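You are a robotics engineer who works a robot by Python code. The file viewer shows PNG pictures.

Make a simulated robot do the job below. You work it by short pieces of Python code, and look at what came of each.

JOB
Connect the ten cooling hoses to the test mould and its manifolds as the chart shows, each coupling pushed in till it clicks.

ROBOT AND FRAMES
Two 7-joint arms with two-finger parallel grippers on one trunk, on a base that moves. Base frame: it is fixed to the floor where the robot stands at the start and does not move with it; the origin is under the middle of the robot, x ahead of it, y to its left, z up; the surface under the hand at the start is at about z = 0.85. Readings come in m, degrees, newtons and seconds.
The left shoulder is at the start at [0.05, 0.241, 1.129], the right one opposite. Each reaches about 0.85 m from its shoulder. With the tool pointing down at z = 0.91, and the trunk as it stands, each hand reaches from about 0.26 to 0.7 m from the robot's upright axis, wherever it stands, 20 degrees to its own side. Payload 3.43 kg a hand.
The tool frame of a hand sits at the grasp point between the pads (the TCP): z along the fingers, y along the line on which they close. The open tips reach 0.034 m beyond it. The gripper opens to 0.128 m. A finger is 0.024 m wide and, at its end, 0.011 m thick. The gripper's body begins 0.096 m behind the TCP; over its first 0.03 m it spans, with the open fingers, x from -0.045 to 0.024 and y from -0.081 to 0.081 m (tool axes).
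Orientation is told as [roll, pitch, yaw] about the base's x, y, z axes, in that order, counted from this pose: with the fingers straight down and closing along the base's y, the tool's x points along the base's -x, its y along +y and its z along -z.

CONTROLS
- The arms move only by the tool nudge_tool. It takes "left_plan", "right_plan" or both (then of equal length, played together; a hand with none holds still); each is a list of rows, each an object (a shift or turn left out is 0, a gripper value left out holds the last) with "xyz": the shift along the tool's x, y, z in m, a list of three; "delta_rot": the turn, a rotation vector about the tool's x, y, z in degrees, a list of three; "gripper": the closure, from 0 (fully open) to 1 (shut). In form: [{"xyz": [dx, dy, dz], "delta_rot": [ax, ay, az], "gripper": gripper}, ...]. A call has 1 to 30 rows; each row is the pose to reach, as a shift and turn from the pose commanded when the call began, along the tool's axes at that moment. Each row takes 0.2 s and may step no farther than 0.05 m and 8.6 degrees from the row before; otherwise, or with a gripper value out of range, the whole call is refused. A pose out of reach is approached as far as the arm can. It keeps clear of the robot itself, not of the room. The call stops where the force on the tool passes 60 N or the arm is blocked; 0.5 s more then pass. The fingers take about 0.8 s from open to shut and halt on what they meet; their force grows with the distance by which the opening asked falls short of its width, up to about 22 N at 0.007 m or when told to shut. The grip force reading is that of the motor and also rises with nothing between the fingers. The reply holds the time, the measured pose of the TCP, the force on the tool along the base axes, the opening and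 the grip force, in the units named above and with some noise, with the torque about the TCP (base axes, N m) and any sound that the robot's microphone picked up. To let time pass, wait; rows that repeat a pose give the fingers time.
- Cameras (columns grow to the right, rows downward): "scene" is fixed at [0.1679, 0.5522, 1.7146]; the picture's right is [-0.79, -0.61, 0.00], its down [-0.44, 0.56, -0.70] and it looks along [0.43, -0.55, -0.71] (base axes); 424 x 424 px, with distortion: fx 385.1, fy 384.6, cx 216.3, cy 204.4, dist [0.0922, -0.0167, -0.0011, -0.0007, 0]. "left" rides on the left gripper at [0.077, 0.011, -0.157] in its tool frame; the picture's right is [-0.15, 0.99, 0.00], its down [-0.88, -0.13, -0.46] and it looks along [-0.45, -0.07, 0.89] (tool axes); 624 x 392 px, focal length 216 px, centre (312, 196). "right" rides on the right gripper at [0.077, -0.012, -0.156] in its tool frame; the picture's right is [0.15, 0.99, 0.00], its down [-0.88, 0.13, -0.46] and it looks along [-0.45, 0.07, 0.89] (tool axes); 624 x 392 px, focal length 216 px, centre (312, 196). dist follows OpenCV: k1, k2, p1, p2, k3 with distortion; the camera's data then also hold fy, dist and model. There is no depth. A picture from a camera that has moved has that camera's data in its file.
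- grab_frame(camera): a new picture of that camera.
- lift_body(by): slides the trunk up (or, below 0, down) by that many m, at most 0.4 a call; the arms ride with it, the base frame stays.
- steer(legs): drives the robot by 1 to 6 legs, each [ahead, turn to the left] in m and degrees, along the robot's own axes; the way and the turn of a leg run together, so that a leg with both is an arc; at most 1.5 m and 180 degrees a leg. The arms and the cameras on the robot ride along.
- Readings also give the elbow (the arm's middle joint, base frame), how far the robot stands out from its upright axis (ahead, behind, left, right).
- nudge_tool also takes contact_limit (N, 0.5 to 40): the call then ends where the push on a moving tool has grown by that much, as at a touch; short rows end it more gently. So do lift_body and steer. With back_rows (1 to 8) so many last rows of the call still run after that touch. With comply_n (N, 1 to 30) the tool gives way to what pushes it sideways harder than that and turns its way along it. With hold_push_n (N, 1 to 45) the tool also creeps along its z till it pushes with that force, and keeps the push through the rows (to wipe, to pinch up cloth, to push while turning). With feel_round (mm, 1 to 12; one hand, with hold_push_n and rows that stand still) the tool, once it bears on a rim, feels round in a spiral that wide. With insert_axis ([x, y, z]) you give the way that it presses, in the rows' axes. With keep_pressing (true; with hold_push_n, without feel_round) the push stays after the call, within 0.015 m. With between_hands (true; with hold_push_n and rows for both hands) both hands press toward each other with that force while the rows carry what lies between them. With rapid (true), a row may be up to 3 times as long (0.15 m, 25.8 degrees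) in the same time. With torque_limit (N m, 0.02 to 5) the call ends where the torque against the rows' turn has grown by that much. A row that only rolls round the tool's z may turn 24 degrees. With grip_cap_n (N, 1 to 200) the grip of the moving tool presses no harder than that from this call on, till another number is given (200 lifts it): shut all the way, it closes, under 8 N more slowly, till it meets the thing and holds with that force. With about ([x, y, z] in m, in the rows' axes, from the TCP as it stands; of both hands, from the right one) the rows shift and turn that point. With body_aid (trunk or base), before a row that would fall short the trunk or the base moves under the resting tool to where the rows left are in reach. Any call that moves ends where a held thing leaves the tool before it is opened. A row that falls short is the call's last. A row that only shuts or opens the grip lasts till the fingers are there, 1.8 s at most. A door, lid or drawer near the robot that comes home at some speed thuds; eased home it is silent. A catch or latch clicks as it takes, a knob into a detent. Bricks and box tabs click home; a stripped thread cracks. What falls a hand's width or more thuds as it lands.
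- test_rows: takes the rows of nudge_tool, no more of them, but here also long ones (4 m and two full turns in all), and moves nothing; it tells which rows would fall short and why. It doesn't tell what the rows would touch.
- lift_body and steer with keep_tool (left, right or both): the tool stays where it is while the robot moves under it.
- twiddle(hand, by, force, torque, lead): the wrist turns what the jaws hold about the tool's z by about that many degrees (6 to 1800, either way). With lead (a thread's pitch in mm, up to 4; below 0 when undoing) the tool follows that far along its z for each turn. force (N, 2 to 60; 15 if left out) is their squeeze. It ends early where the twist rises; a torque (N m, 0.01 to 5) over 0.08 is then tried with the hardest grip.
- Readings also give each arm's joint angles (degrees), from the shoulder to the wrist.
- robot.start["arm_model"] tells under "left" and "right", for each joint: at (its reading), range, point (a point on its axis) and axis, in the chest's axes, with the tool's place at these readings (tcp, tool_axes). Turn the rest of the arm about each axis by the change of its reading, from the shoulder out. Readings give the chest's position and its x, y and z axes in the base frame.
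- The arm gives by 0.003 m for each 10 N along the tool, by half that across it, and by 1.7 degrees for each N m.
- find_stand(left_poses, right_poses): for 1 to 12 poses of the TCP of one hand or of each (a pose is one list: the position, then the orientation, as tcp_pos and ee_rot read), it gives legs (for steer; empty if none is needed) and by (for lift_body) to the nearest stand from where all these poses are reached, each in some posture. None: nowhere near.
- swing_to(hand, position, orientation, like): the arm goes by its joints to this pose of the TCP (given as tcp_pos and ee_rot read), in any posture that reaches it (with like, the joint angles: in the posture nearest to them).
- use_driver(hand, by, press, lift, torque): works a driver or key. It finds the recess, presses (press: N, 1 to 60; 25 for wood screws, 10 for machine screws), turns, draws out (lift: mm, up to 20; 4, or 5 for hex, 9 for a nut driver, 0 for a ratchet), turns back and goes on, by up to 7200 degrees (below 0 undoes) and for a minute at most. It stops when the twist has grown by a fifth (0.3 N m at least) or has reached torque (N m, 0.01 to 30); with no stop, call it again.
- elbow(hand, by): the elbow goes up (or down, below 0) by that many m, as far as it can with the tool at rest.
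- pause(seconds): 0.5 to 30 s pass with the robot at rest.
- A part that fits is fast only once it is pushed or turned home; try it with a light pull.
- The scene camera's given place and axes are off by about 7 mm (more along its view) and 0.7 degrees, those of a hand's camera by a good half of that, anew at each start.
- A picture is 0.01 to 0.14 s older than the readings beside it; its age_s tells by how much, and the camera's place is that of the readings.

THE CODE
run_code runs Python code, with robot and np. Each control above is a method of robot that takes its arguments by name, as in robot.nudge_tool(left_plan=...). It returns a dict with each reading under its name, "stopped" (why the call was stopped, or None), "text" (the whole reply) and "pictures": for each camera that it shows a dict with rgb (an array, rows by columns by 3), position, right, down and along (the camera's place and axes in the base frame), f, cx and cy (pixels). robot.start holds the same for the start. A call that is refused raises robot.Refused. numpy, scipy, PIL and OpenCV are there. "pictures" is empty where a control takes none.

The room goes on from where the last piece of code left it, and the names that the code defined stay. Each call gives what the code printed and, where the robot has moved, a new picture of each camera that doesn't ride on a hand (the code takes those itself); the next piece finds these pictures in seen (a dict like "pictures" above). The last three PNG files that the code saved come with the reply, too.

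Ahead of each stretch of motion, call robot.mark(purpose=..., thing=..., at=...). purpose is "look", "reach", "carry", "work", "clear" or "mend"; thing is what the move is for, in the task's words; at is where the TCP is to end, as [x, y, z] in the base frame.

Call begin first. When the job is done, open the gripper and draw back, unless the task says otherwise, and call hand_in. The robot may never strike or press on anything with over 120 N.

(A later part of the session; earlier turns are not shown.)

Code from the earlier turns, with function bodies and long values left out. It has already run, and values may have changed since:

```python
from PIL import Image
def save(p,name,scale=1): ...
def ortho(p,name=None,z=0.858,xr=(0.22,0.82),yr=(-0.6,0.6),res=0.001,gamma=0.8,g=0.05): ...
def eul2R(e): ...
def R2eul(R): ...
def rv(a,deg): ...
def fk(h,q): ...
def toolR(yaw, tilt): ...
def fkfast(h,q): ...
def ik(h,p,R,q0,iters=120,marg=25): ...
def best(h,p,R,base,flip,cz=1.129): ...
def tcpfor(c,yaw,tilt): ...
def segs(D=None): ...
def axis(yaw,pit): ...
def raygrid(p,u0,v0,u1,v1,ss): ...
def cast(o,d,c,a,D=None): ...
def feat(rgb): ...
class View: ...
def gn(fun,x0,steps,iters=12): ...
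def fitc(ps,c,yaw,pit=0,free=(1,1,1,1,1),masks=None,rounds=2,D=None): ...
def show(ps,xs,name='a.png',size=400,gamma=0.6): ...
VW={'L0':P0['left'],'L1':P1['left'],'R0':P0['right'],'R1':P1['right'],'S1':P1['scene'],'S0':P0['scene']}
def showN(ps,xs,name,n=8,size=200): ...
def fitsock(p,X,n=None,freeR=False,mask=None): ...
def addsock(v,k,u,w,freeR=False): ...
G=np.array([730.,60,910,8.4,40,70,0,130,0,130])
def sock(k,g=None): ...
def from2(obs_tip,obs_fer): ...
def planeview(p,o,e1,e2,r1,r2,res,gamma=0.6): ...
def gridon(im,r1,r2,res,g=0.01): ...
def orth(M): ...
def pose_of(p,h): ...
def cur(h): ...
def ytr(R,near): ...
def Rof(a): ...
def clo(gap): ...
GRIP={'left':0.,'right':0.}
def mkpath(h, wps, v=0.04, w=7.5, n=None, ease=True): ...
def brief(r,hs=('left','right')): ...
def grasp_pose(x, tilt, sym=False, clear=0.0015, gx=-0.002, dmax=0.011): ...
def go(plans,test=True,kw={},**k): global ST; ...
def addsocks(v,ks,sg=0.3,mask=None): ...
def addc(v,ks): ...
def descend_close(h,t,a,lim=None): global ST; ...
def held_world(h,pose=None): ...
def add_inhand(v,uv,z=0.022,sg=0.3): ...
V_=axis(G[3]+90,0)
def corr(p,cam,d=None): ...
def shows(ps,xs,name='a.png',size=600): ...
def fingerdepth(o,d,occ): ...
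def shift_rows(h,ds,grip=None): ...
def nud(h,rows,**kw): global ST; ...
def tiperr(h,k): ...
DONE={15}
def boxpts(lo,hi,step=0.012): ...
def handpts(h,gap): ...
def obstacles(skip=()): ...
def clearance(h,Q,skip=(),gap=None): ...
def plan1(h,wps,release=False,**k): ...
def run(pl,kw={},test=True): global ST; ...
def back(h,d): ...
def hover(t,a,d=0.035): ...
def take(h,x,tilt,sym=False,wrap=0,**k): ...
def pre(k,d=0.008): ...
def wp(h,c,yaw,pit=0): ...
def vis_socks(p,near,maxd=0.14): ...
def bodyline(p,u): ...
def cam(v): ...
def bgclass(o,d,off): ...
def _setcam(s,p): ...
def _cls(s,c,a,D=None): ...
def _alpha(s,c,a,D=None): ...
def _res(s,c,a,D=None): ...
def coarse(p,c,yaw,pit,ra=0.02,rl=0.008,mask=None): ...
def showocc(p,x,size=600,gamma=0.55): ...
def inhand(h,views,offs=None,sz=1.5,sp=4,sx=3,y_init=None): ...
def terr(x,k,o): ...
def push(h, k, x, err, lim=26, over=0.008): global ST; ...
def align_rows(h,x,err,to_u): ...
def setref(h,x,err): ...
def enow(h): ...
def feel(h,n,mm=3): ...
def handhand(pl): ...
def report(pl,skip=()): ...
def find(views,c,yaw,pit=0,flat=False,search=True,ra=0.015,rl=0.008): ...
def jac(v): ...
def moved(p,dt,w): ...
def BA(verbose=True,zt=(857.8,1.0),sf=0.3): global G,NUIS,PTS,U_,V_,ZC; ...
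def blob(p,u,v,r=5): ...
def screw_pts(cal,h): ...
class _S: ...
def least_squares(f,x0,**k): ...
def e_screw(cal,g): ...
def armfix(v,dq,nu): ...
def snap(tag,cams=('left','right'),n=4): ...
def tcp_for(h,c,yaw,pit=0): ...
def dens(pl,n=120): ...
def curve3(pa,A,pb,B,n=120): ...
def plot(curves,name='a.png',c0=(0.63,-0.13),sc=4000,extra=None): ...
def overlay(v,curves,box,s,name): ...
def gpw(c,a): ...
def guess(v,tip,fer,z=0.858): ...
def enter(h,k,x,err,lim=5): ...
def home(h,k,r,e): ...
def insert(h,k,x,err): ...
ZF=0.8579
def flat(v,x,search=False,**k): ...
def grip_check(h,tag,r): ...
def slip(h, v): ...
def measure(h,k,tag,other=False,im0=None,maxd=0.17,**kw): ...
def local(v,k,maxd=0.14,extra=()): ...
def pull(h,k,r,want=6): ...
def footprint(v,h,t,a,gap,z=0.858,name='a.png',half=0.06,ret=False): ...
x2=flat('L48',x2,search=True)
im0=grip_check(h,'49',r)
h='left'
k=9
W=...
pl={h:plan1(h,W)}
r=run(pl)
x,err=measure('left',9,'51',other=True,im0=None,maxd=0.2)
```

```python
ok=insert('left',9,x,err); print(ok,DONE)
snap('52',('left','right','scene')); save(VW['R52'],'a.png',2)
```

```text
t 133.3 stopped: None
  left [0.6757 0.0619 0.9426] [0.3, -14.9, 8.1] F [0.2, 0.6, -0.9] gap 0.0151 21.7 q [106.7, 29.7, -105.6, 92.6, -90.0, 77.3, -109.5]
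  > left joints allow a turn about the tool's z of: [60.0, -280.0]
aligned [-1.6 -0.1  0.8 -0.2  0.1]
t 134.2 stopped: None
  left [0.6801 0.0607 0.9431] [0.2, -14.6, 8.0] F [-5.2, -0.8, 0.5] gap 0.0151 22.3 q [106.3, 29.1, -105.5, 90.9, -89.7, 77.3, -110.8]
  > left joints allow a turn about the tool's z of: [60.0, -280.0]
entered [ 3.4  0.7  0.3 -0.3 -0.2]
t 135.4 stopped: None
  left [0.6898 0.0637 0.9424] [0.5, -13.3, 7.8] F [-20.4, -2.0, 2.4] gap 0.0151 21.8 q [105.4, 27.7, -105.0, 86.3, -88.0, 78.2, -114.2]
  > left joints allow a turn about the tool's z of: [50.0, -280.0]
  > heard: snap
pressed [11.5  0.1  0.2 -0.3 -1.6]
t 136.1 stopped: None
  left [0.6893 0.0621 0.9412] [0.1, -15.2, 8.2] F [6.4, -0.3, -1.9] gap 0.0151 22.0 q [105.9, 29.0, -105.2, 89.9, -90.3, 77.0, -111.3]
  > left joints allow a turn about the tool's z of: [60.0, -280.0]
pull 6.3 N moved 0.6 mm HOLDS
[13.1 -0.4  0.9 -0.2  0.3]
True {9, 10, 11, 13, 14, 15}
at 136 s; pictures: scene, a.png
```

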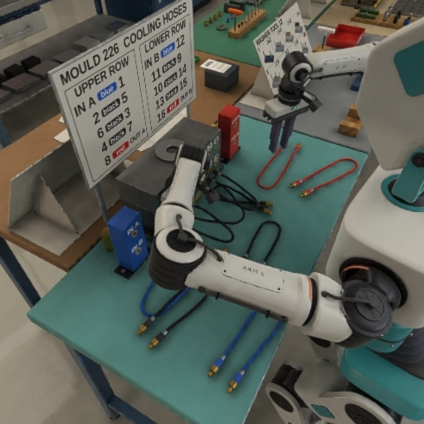

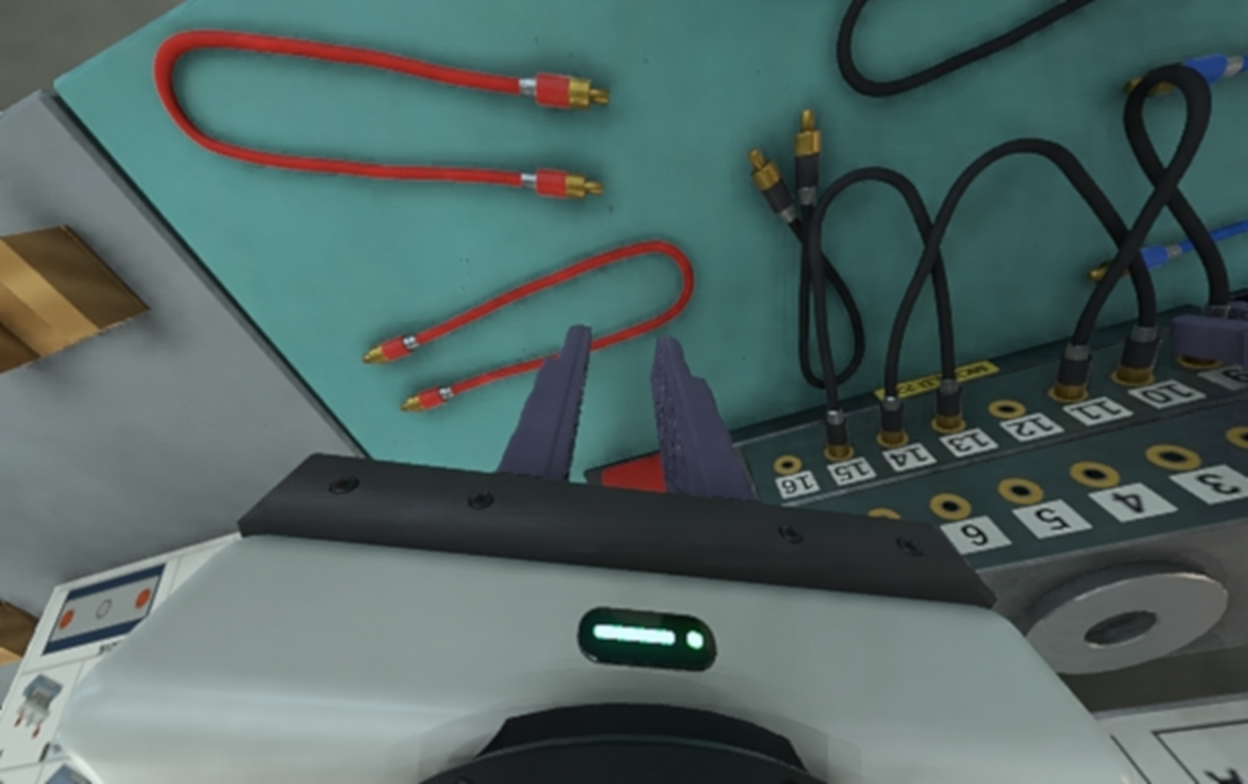

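```python
h='left'
tb=np.array([0.601,0.289,0.850+0.034+0.0015]); ab=(-20,0)
b0=back(h,0.036)
W=[b0,(np.array([0.635,0.12,0.985]),(2,8),None),(np.array([0.605,0.25,0.965]),(-16,2),None),(tb+[0,0,0.045],ab,None)]
pl={h:plan1(h,W,release=True)}; report(pl,skip=(9,))
robot.mark(purpose="reach",thing="bend of the blue hose for IN B-12",at=[float(q) for q in W[-1][0]])
r=run(pl); snap('53',('left','scene')); save(VW['L53'],'b.png',2)
footprint('L53',h,tb,ab,0.024,z=0.854)
```

```text
left 10 ['finger-c10 8mm@0', 'finger-mould 14mm@0', 'body-mould 33mm@0', 'body-in 41mm@0', 'finger-c11 46mm@0']
hands 200mm@0
t 139.9 stopped: None
  left [0.5949 0.2902 0.932 ] [-0.2, 0.5, -19.5] F [0.3, 0.7, 0.2] gap 0.031 0.0 q [105.8, 63.3, -103.9, 96.4, -82.8, 90.0, -167.5]
  > left joints allow a turn about the tool's z of: [0.0, -340.0]
at 140 s; pictures: scene, b.png, a.png
```

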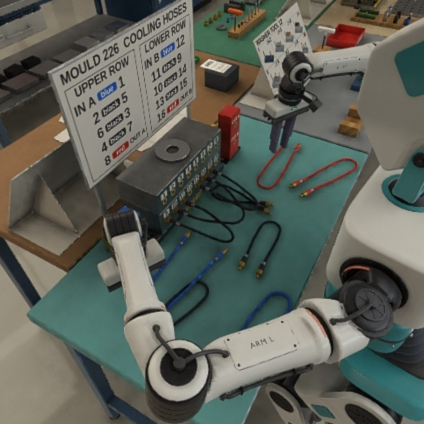

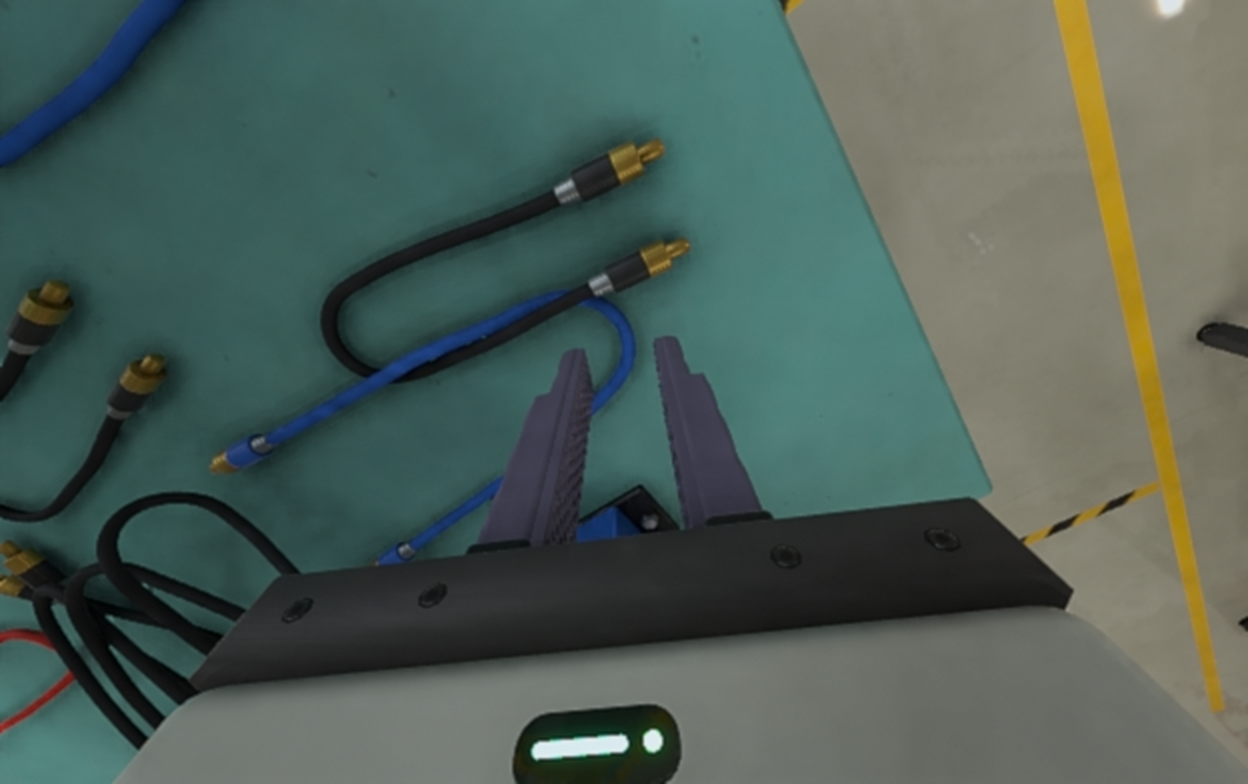

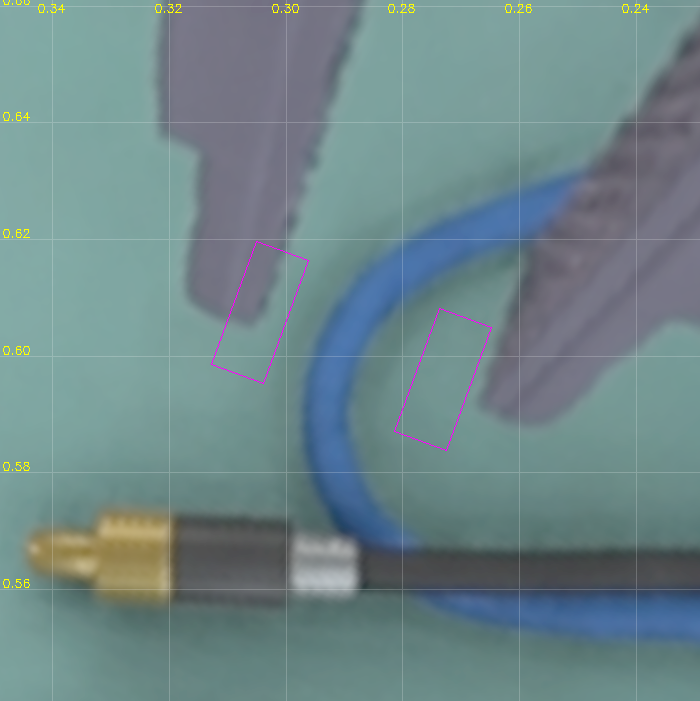

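```python
c,yw=guess('L53',(345,123),(295,144)); print(c,yw)
xB2,ps=find(['L53'],np.r_[c[:2],0.860],yw,0,flat=True,search=True); 
xB2b,ps2=find(['L53','L50'],np.r_[xB2[:2],0.860],xB2[3],-3,flat=False,search=False)
Image.fromarray(np.hstack([showocc(ps[0],xB2,400)[:400],showocc(ps2[0],xB2b,400)[:400]])).save('b.png')
t,a,gz=grasp_pose(np.r_[xB2[:2],ZF,xB2[3],0],0,clear=0.002,gx=0.005); print(t,a,gz)
footprint('L53','left',t,a,0.026,z=0.857)
```

```text
[0.5641 0.3034 0.858 ] 84.48067626888702
found [ 0.5638  0.3097  0.86   87.0552  0.    ] 0.005
found [ 0.5624  0.3095  0.8602 83.8308 -0.4526] 0.0067
[0.564  0.3146 0.886 ] (np.float64(87.05524322963379), 0) 0.028099999999999972
at 140 s; pictures: b.png, a.png
```

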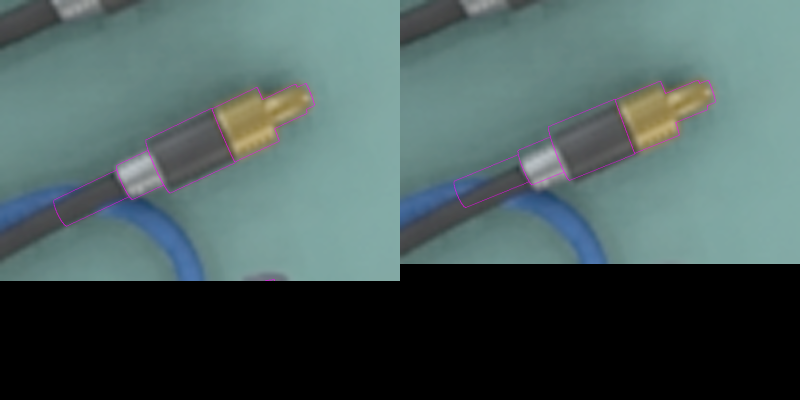

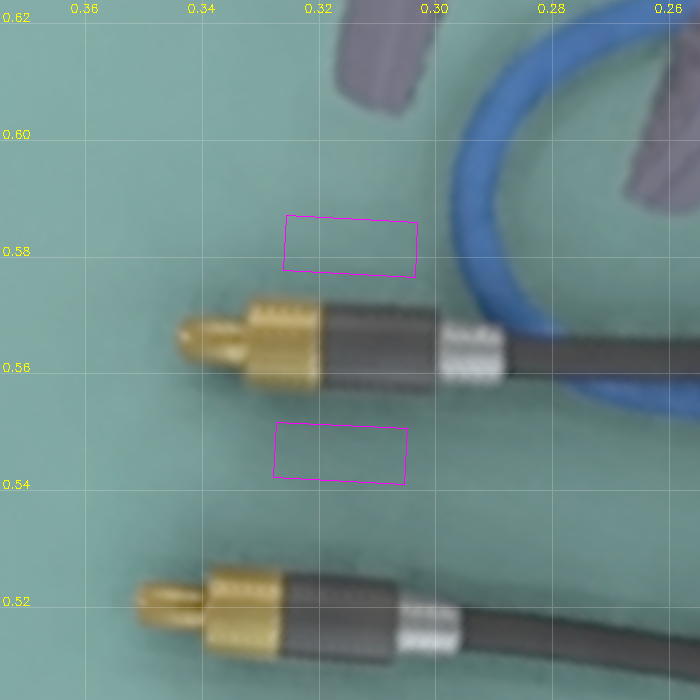

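```python
h='left'
tB=np.array([0.5638,0.3146,0.887]); aB=(87,0); g=clo(0.028)
W=[(np.array([0.572,0.309,0.928]),(60,0),None),(tB+[0,0,0.022],aB,g),(tB,aB,g)]
pl={h:plan1(h,W,v=0.03)}; report(pl)
robot.mark(purpose="reach",thing="black coupling hooked over the blue hose",at=[float(q) for q in tB])
r=run(pl); r=nud(h,[{'gripper':1.0}]); GRIP[h]=1.0
assert 0.0135<r[h+'_finger_gap']<0.0165
tP=np.array([0.581,0.251,0.8895])
W=[(tB+[0.001,-0.003,0.013],aB,None),(np.array([0.577,0.268,0.902]),(85,0),None),(tP+[0,0,0.006],(84,0),None),(tP,(84,0),None)]
pl={h:plan1(h,W,v=0.022)}
robot.mark(purpose="carry",thing="unhook the black coupling from the blue hose",at=[float(q) for q in tP])
r=run(pl); snap('54',('left','scene')); save(VW['L54'],'b.png',2); ortho(cam('L54'),'a.png',z=0.856,xr=(0.44,0.72),yr=(0.0,0.38),res=0.0004,gamma=0.6,g=0.02)
```

```text
left 17 ['body-in 43mm@6', 'finger-in 101mm@3', 'cam-in 120mm@16', 'body-mould 140mm@2', 'cam-mould 175mm@15']
hands 427mm@13
t 143.7 stopped: None
  left [0.5639 0.3134 0.8857] [0.4, -0.1, 86.6] F [0.2, -0.2, 0.7] gap 0.028 0.0 q [104.8, 70.3, -109.7, 102.6, -86.4, 83.8, -62.3]
  > left joints allow a turn about the tool's z of: [110.0, -230.0]
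t 144.5 stopped: None
  left [0.5638 0.3134 0.8856] [0.4, -0.1, 86.6] F [-0.4, -0.8, -0.7] gap 0.0151 21.7 q [104.8, 70.3, -109.7, 102.6, -86.4, 83.8, -62.3]
  > left_mean force: [0.08, -0.18, -0.13]
  > right_mean force: [-0.01, -0.02, 0.08]
  > left joints allow a turn about the tool's z of: [110.0, -230.0]
t 145.9 stopped: None
  left [0.5805 0.2505 0.8921] [-0.1, 0.3, 84.5] F [-2.0, 0.7, 5.2] gap 0.0151 22.7 q [105.8, 61.7, -110.4, 103.3, -84.0, 81.9, -55.8]
  > left joints allow a turn about the tool's z of: [110.0, -230.0]
at 146 s; pictures: scene, b.png, a.png
```

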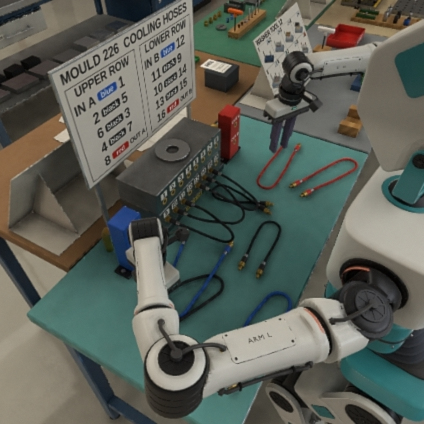

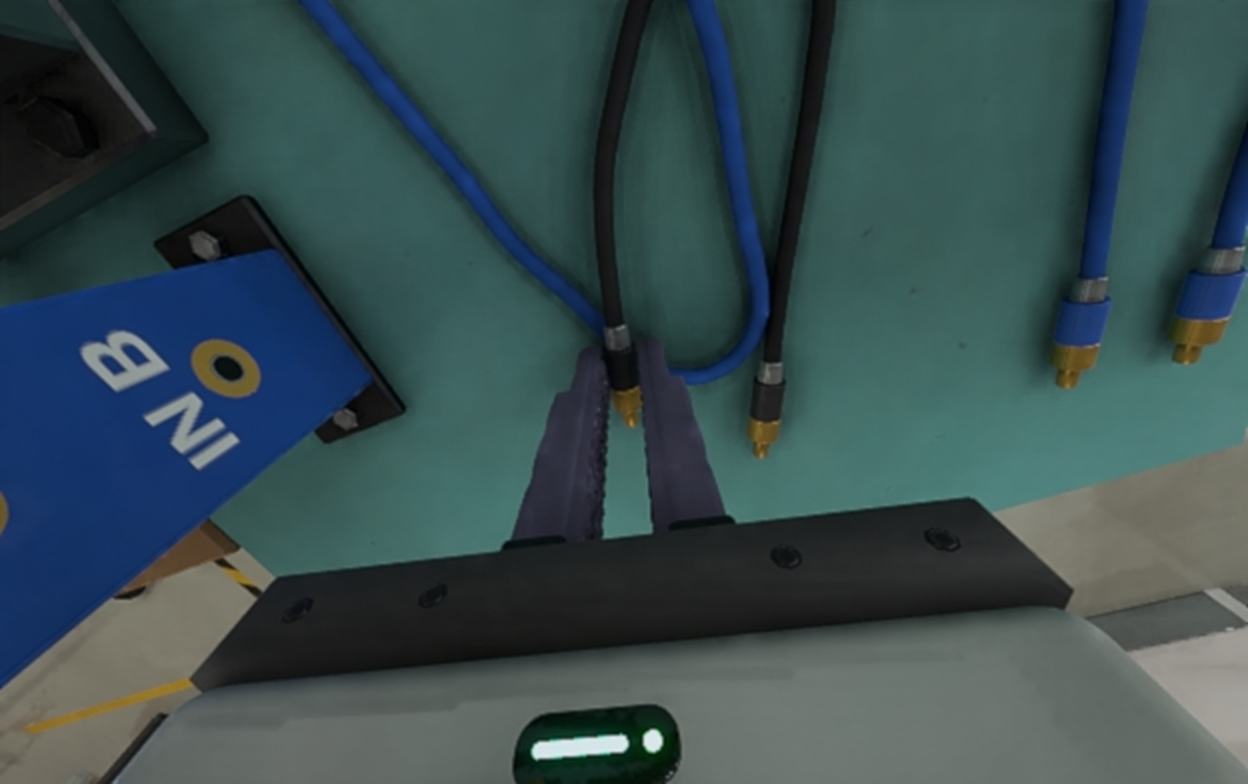

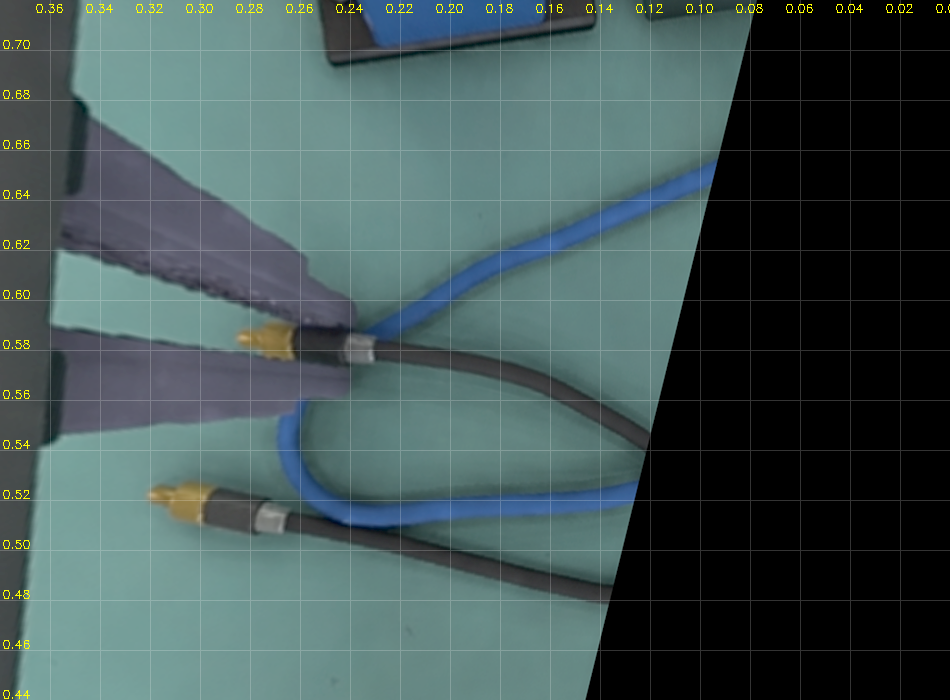

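```python
snap('55',('right','scene'),n=6)
ortho(cam('S55'),'a.png',z=0.856,xr=(0.36,0.76),yr=(-0.2,0.36),res=0.0005,gamma=0.6,g=0.04)
ortho(cam('R55'),'b.png',z=0.856,xr=(0.36,0.76),yr=(-0.2,0.36),res=0.0005,gamma=0.6,g=0.04)
```

```text
at 146 s; pictures: a.png, b.png
```

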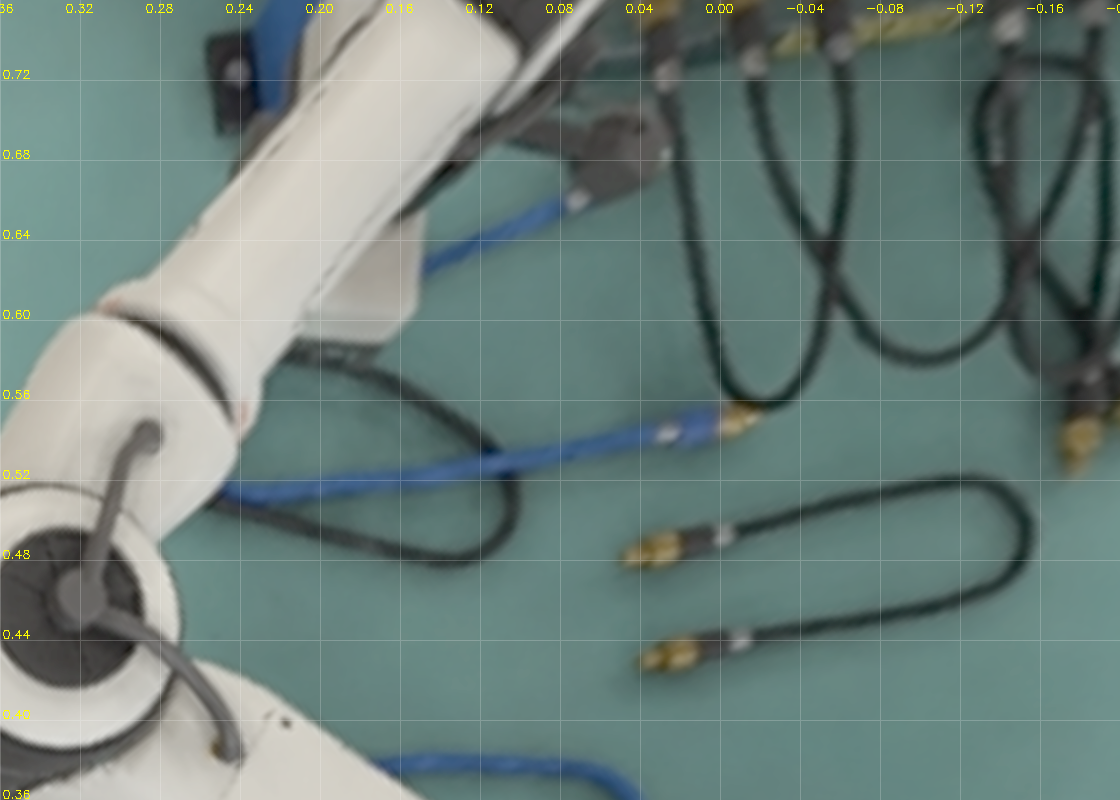

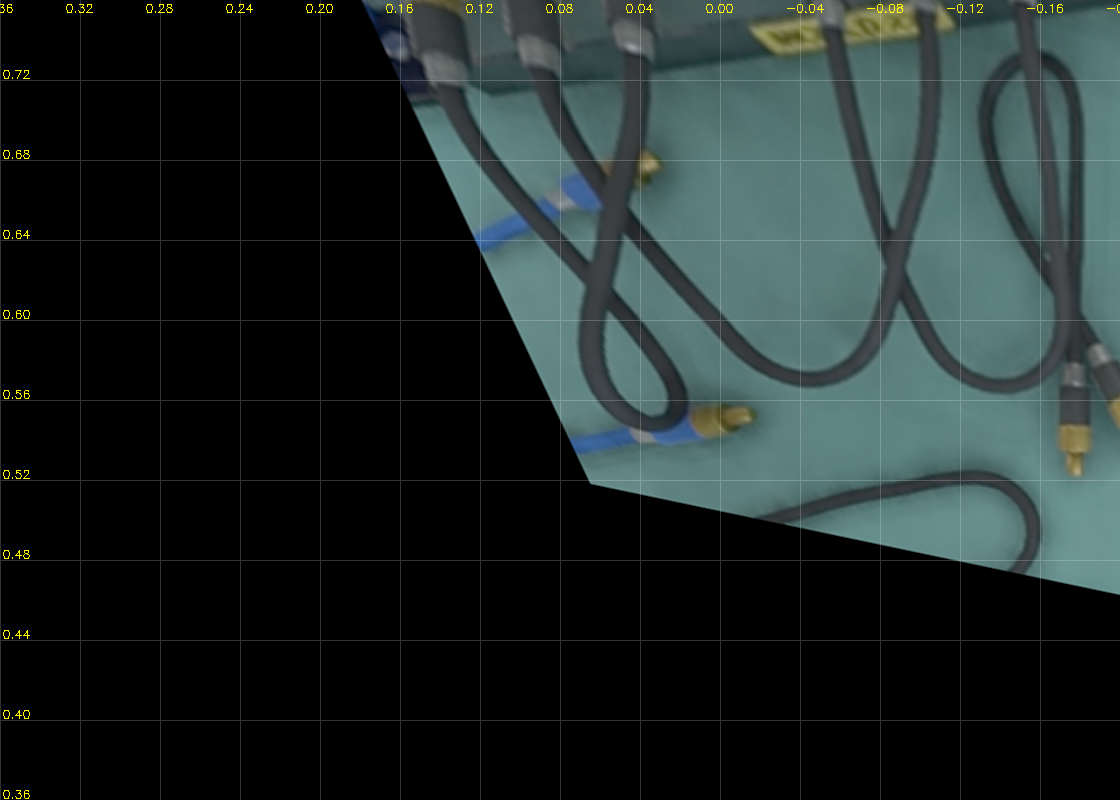

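```python
h='left'
W=[(np.array([0.580,0.249,0.904]),(86,0),None),(np.array([0.566,0.228,0.906]),(97,0),None),(np.array([0.557,0.205,0.901]),(106,0),None)]
pl={h:plan1(h,W,v=0.022)}
robot.mark(purpose="mend",thing="unhook the black coupling from the blue hose",at=[float(q) for q in W[-1][0]])
r=run(pl); snap('56',('left','scene')); save(VW['L56'],'b.png',2); ortho(cam('L56'),'a.png',z=0.856,xr=(0.44,0.72),yr=(0.0,0.38),res=0.0004,gamma=0.6,g=0.02)
```

```text
t 147.3 stopped: None
  left [0.556  0.2077 0.8967] [-0.1, 0.0, 105.6] F [0.4, -0.4, -0.2] gap 0.0151 21.9 q [106.4, 59.6, -109.1, 111.2, -84.1, 82.4, -24.7]
  > left joints allow a turn about the tool's z of: [140.0, -190.0]
at 147 s; pictures: scene, b.png, a.png
```

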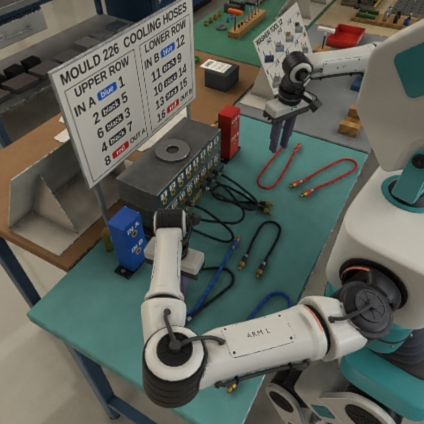

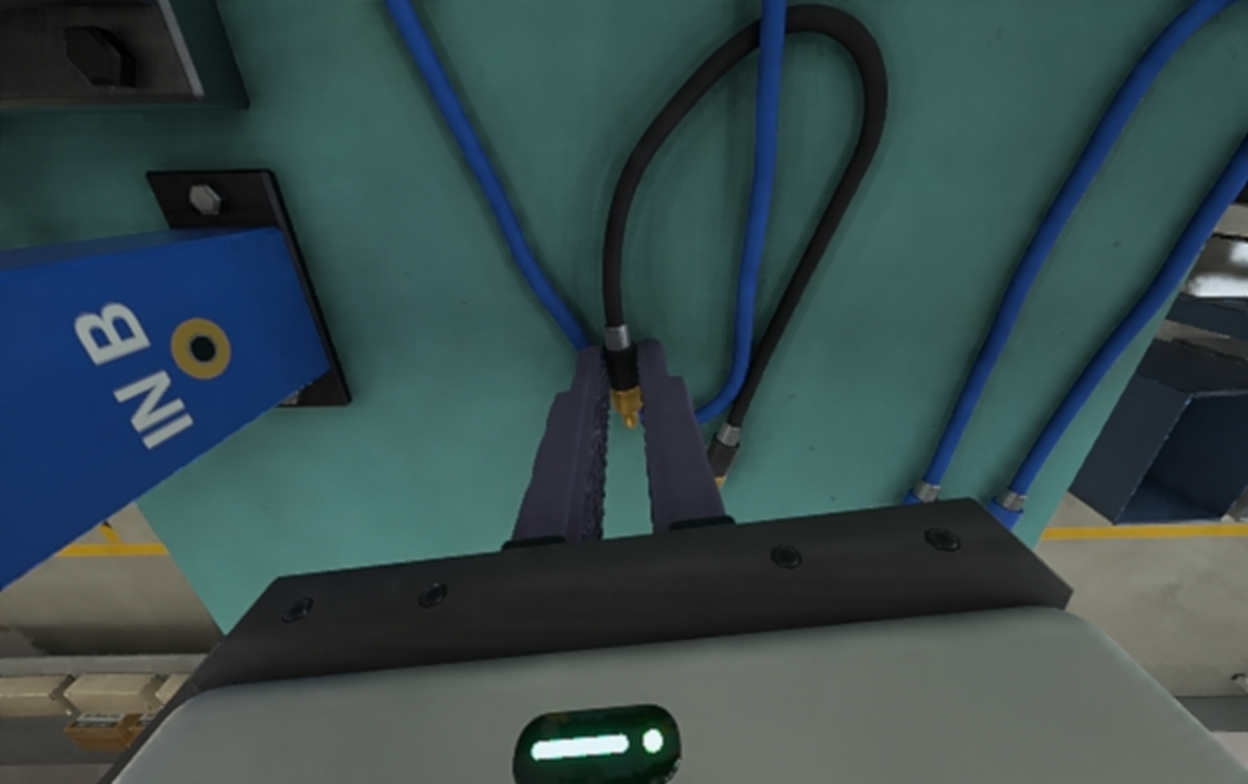

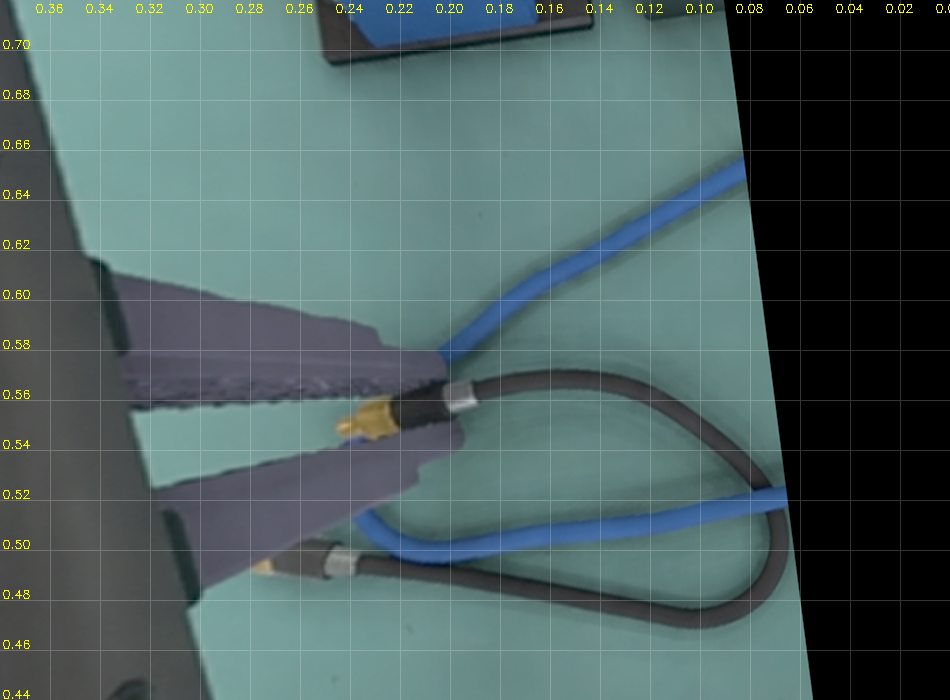

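```python
h='left'
W=[(np.array([0.545,0.194,0.897]),(113,0),None),(np.array([0.541,0.186,0.8925]),(115,0),None)]
rows,Q=plan1(h,W,v=0.015); last=dict(rows[-1]); last['gripper']=clo(0.020)
robot.mark(purpose="carry",thing="set the black coupling down inside the blue bend",at=[float(q) for q in W[-1][0]])
r=run({h:(rows+[last],Q)}); snap('57',('left','scene')); save(VW['L57'],'b.png',2); ortho(cam('L57'),'a.png',z=0.856,xr=(0.44,0.72),yr=(0.0,0.38),res=0.0004,gamma=0.6,g=0.02)
```

```text
t 148.6 stopped: None
  left [0.5403 0.1866 0.8921] [0.2, 0.0, 115.4] F [0.4, 0.6, 0.1] gap 0.0198 0.2 q [106.3, 58.3, -110.0, 115.3, -84.6, 81.0, -9.6]
  > left joints allow a turn about the tool's z of: [160.0, -180.0]
at 149 s; pictures: scene, b.png, a.png
```

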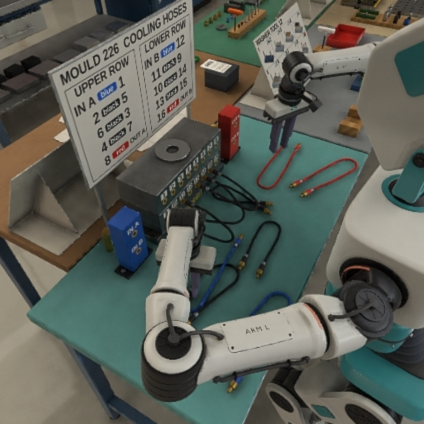

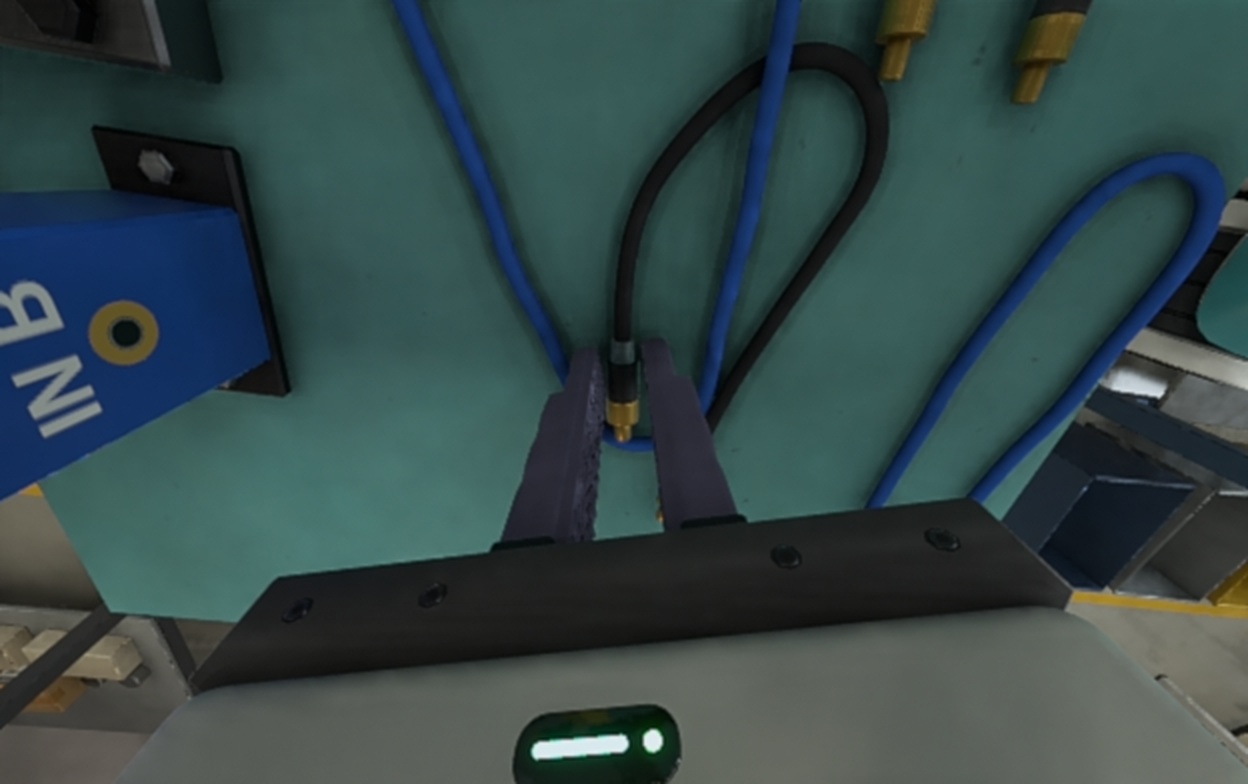

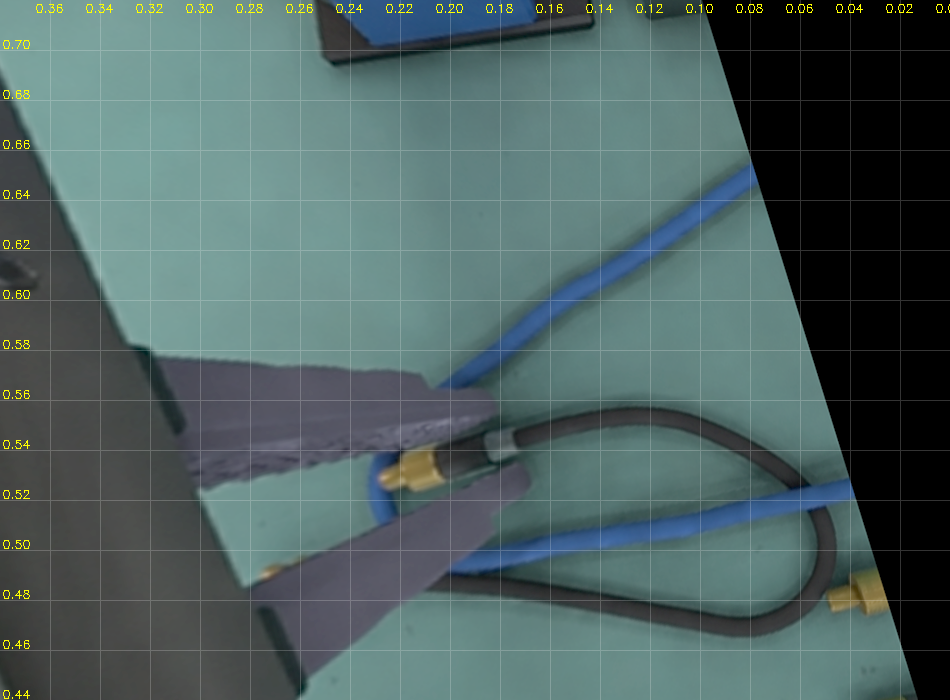

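```python
h='left'
xl=np.array([0.603,0.147,0.854,-33,0]); tl,al_,gz=grasp_pose(xl,7,clear=0.0007,gx=0.002); print(tl,al_,gz)
t0=cur(h)[0]; g=clo(0.028)
W=[(t0+[0,0,0.022],(113,0),clo(0.022)),(np.array([0.565,0.175,0.93]),(50,2),g),(hover(tl,al_,0.03),al_,g)]
pl={h:plan1(h,W,w=8.3)}; report(pl); print(clearance(h,[np.r_[tl,al_,0,g]]))
try: print(robot.test_rows(left_plan=pl[h][0])['text'][:600])
except Exception as e: print(e)
```

```text
[0.6014 0.148  0.8856] (np.float64(-33.0), 7) 0.03159999999999995
left 20 ['body-in 30mm@19', 'body-mould 71mm@10', 'finger-in 80mm@19', 'finger-c9 91mm@19', 'finger-plate 91mm@19']
hands 295mm@4
['body-in 27mm@0', 'finger-in 77mm@0', 'finger-plate 88mm@0', 'body-mould 88mm@0', 'finger-c9 90mm@0']
every row is in reach
at 149 s; pictures: scene
```

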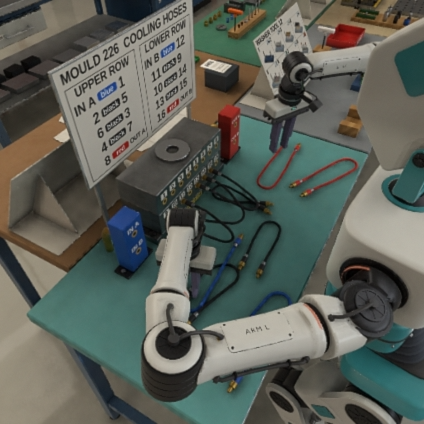

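```python
robot.mark(purpose="reach",thing="leg of the blue hose for IN B-12",at=[float(q) for q in tl])
r=run(pl); snap('58',('left','scene')); save(VW['L58'],'b.png',2); footprint('L58',h,tl,al_,0.028,z=0.854)
ortho(cam('L58'),'c.png',z=0.856,xr=(0.40,0.72),yr=(-0.08,0.32),res=0.0004,gamma=0.6,g=0.02)
```

```text
t 153.2 stopped: None
  left [0.5985 0.1507 0.914 ] [0.0, -7.1, -33.1] F [-0.4, 0.6, 1.2] gap 0.0279 0.0 q [101.8, 52.3, -101.5, 107.6, -86.5, 79.2, -158.5]
  > left joints allow a turn about the tool's z of: [10.0, -330.0]
at 153 s; pictures: scene, b.png, a.png, c.png
```

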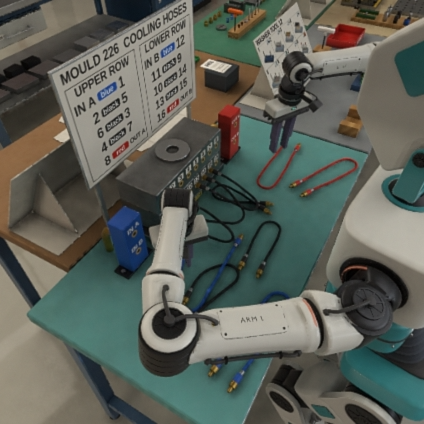

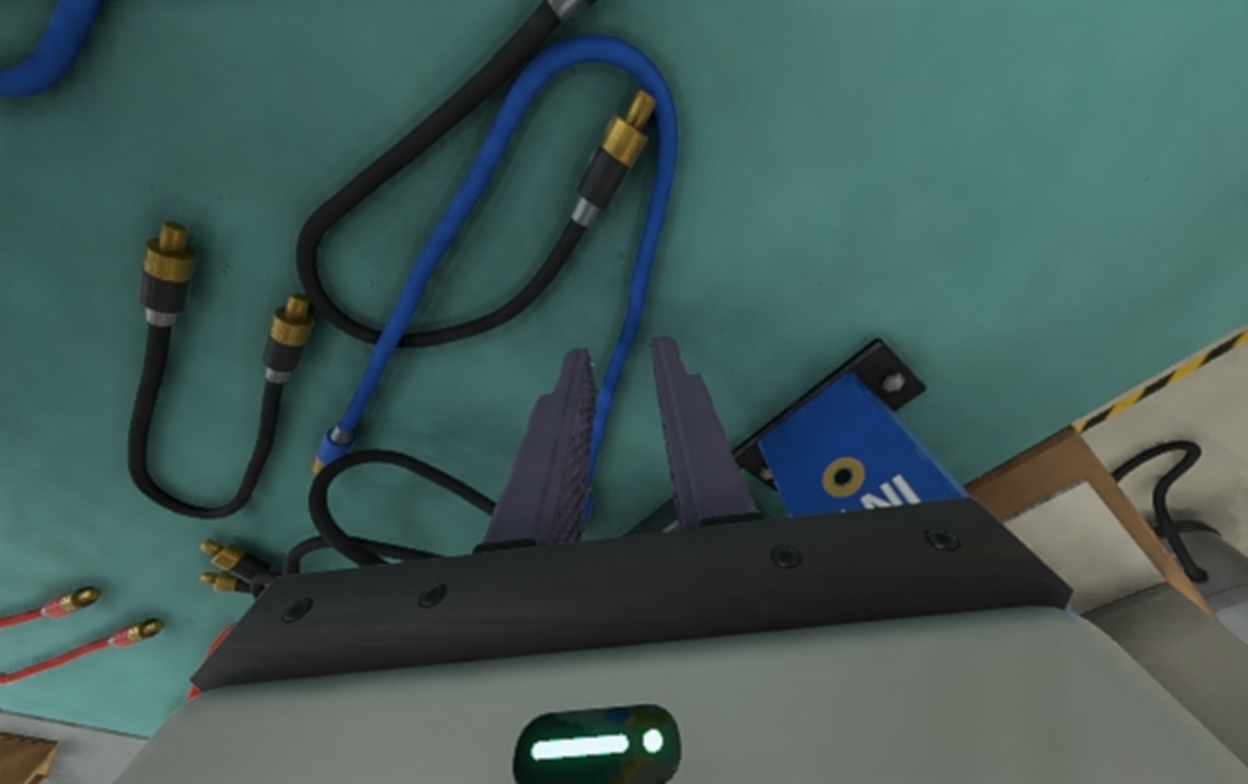

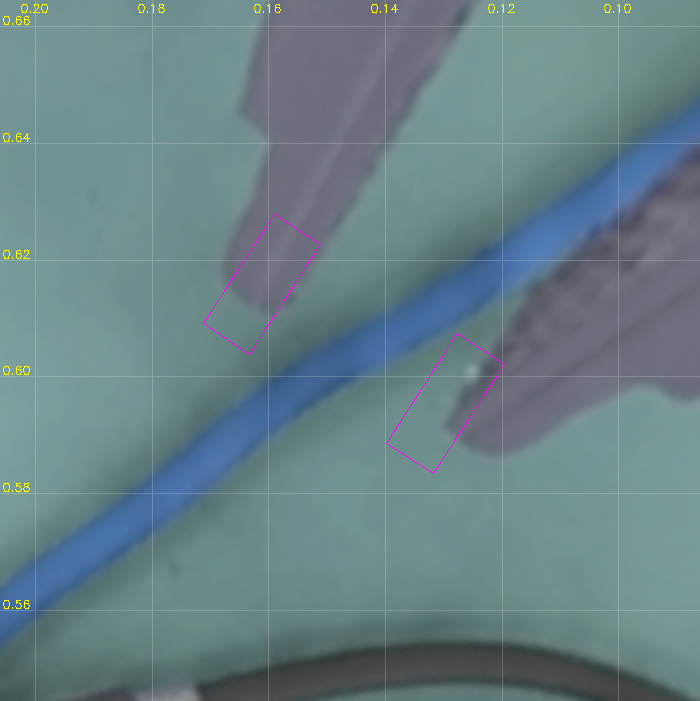

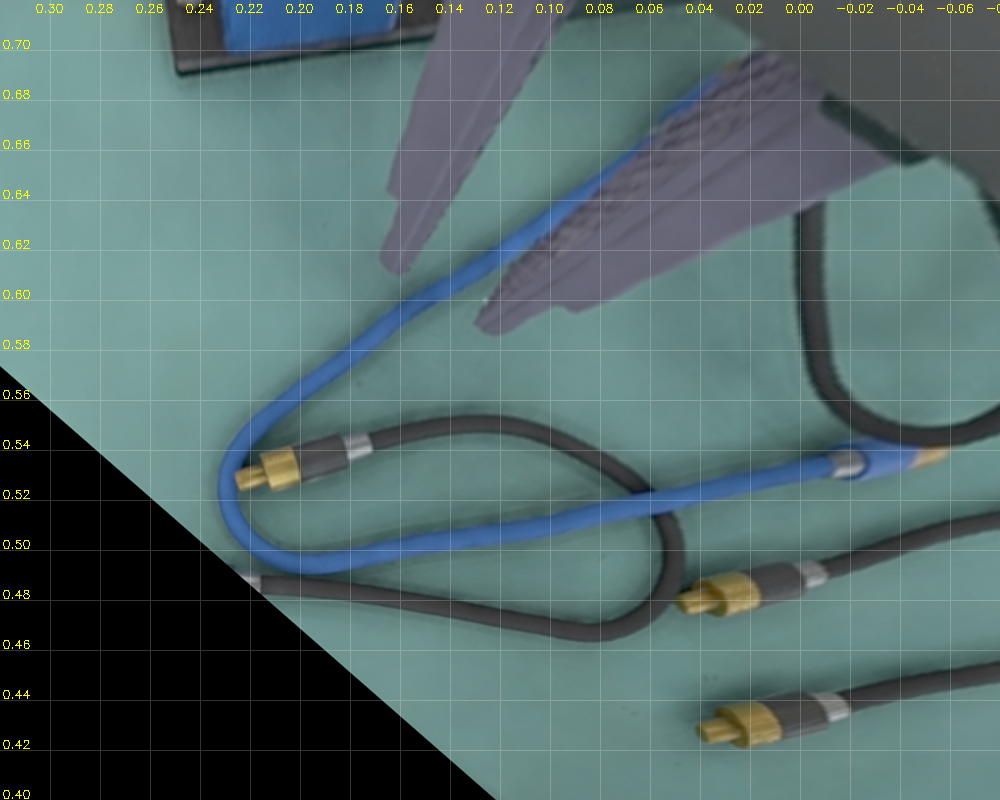

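```python
h='left'
xl=np.array([0.603,0.147,0.854,-39,0]); tl,al_,gz=grasp_pose(xl,5,clear=0.0012,gx=0.001)
r=descend_close(h,tl,al_); assert 0.004<r[h+'_finger_gap']<0.009
W=[(np.array([0.592,0.170,0.905]),(-38,2),None),(np.array([0.560,0.222,0.945]),(-26,2),None),(np.array([0.515,0.262,0.965]),(-14,5),None)]
pl={h:plan1(h,W,v=0.03)}; report(pl)
robot.mark(purpose="carry",thing="draw the blue hose's ends out from under the loops",at=[float(q) for q in W[-1][0]])
r=run(pl); snap('59',('left','right','scene')); save(VW['L59'],'b.png',2); save(VW['S59'],'a.png',2)
```

```text
t 154.8 stopped: None
  left [0.6029 0.149  0.8847] [-0.3, -4.8, -39.1] F [0.3, -0.1, 0.8] gap 0.0069 21.3 q [98.9, 49.9, -103.7, 104.1, -87.1, 77.2, -165.8]
  > left joints allow a turn about the tool's z of: [0.0, -340.0]
left 7 ['body-in 21mm@0', 'finger-in 83mm@0', 'body-mould 88mm@0', 'finger-plate 99mm@0', 'finger-c9 103mm@0']
hands 305mm@0
t 156.9 stopped: None
  left [0.516  0.2604 0.9645] [0.1, -4.9, -13.5] F [0.0, 0.4, 0.0] gap 0.0069 21.8 q [110.0, 76.1, -98.8, 120.8, -83.1, 92.5, -149.0]
  > left joints allow a turn about the tool's z of: [20.0, -320.0]
at 158 s; pictures: scene, b.png, a.png
```

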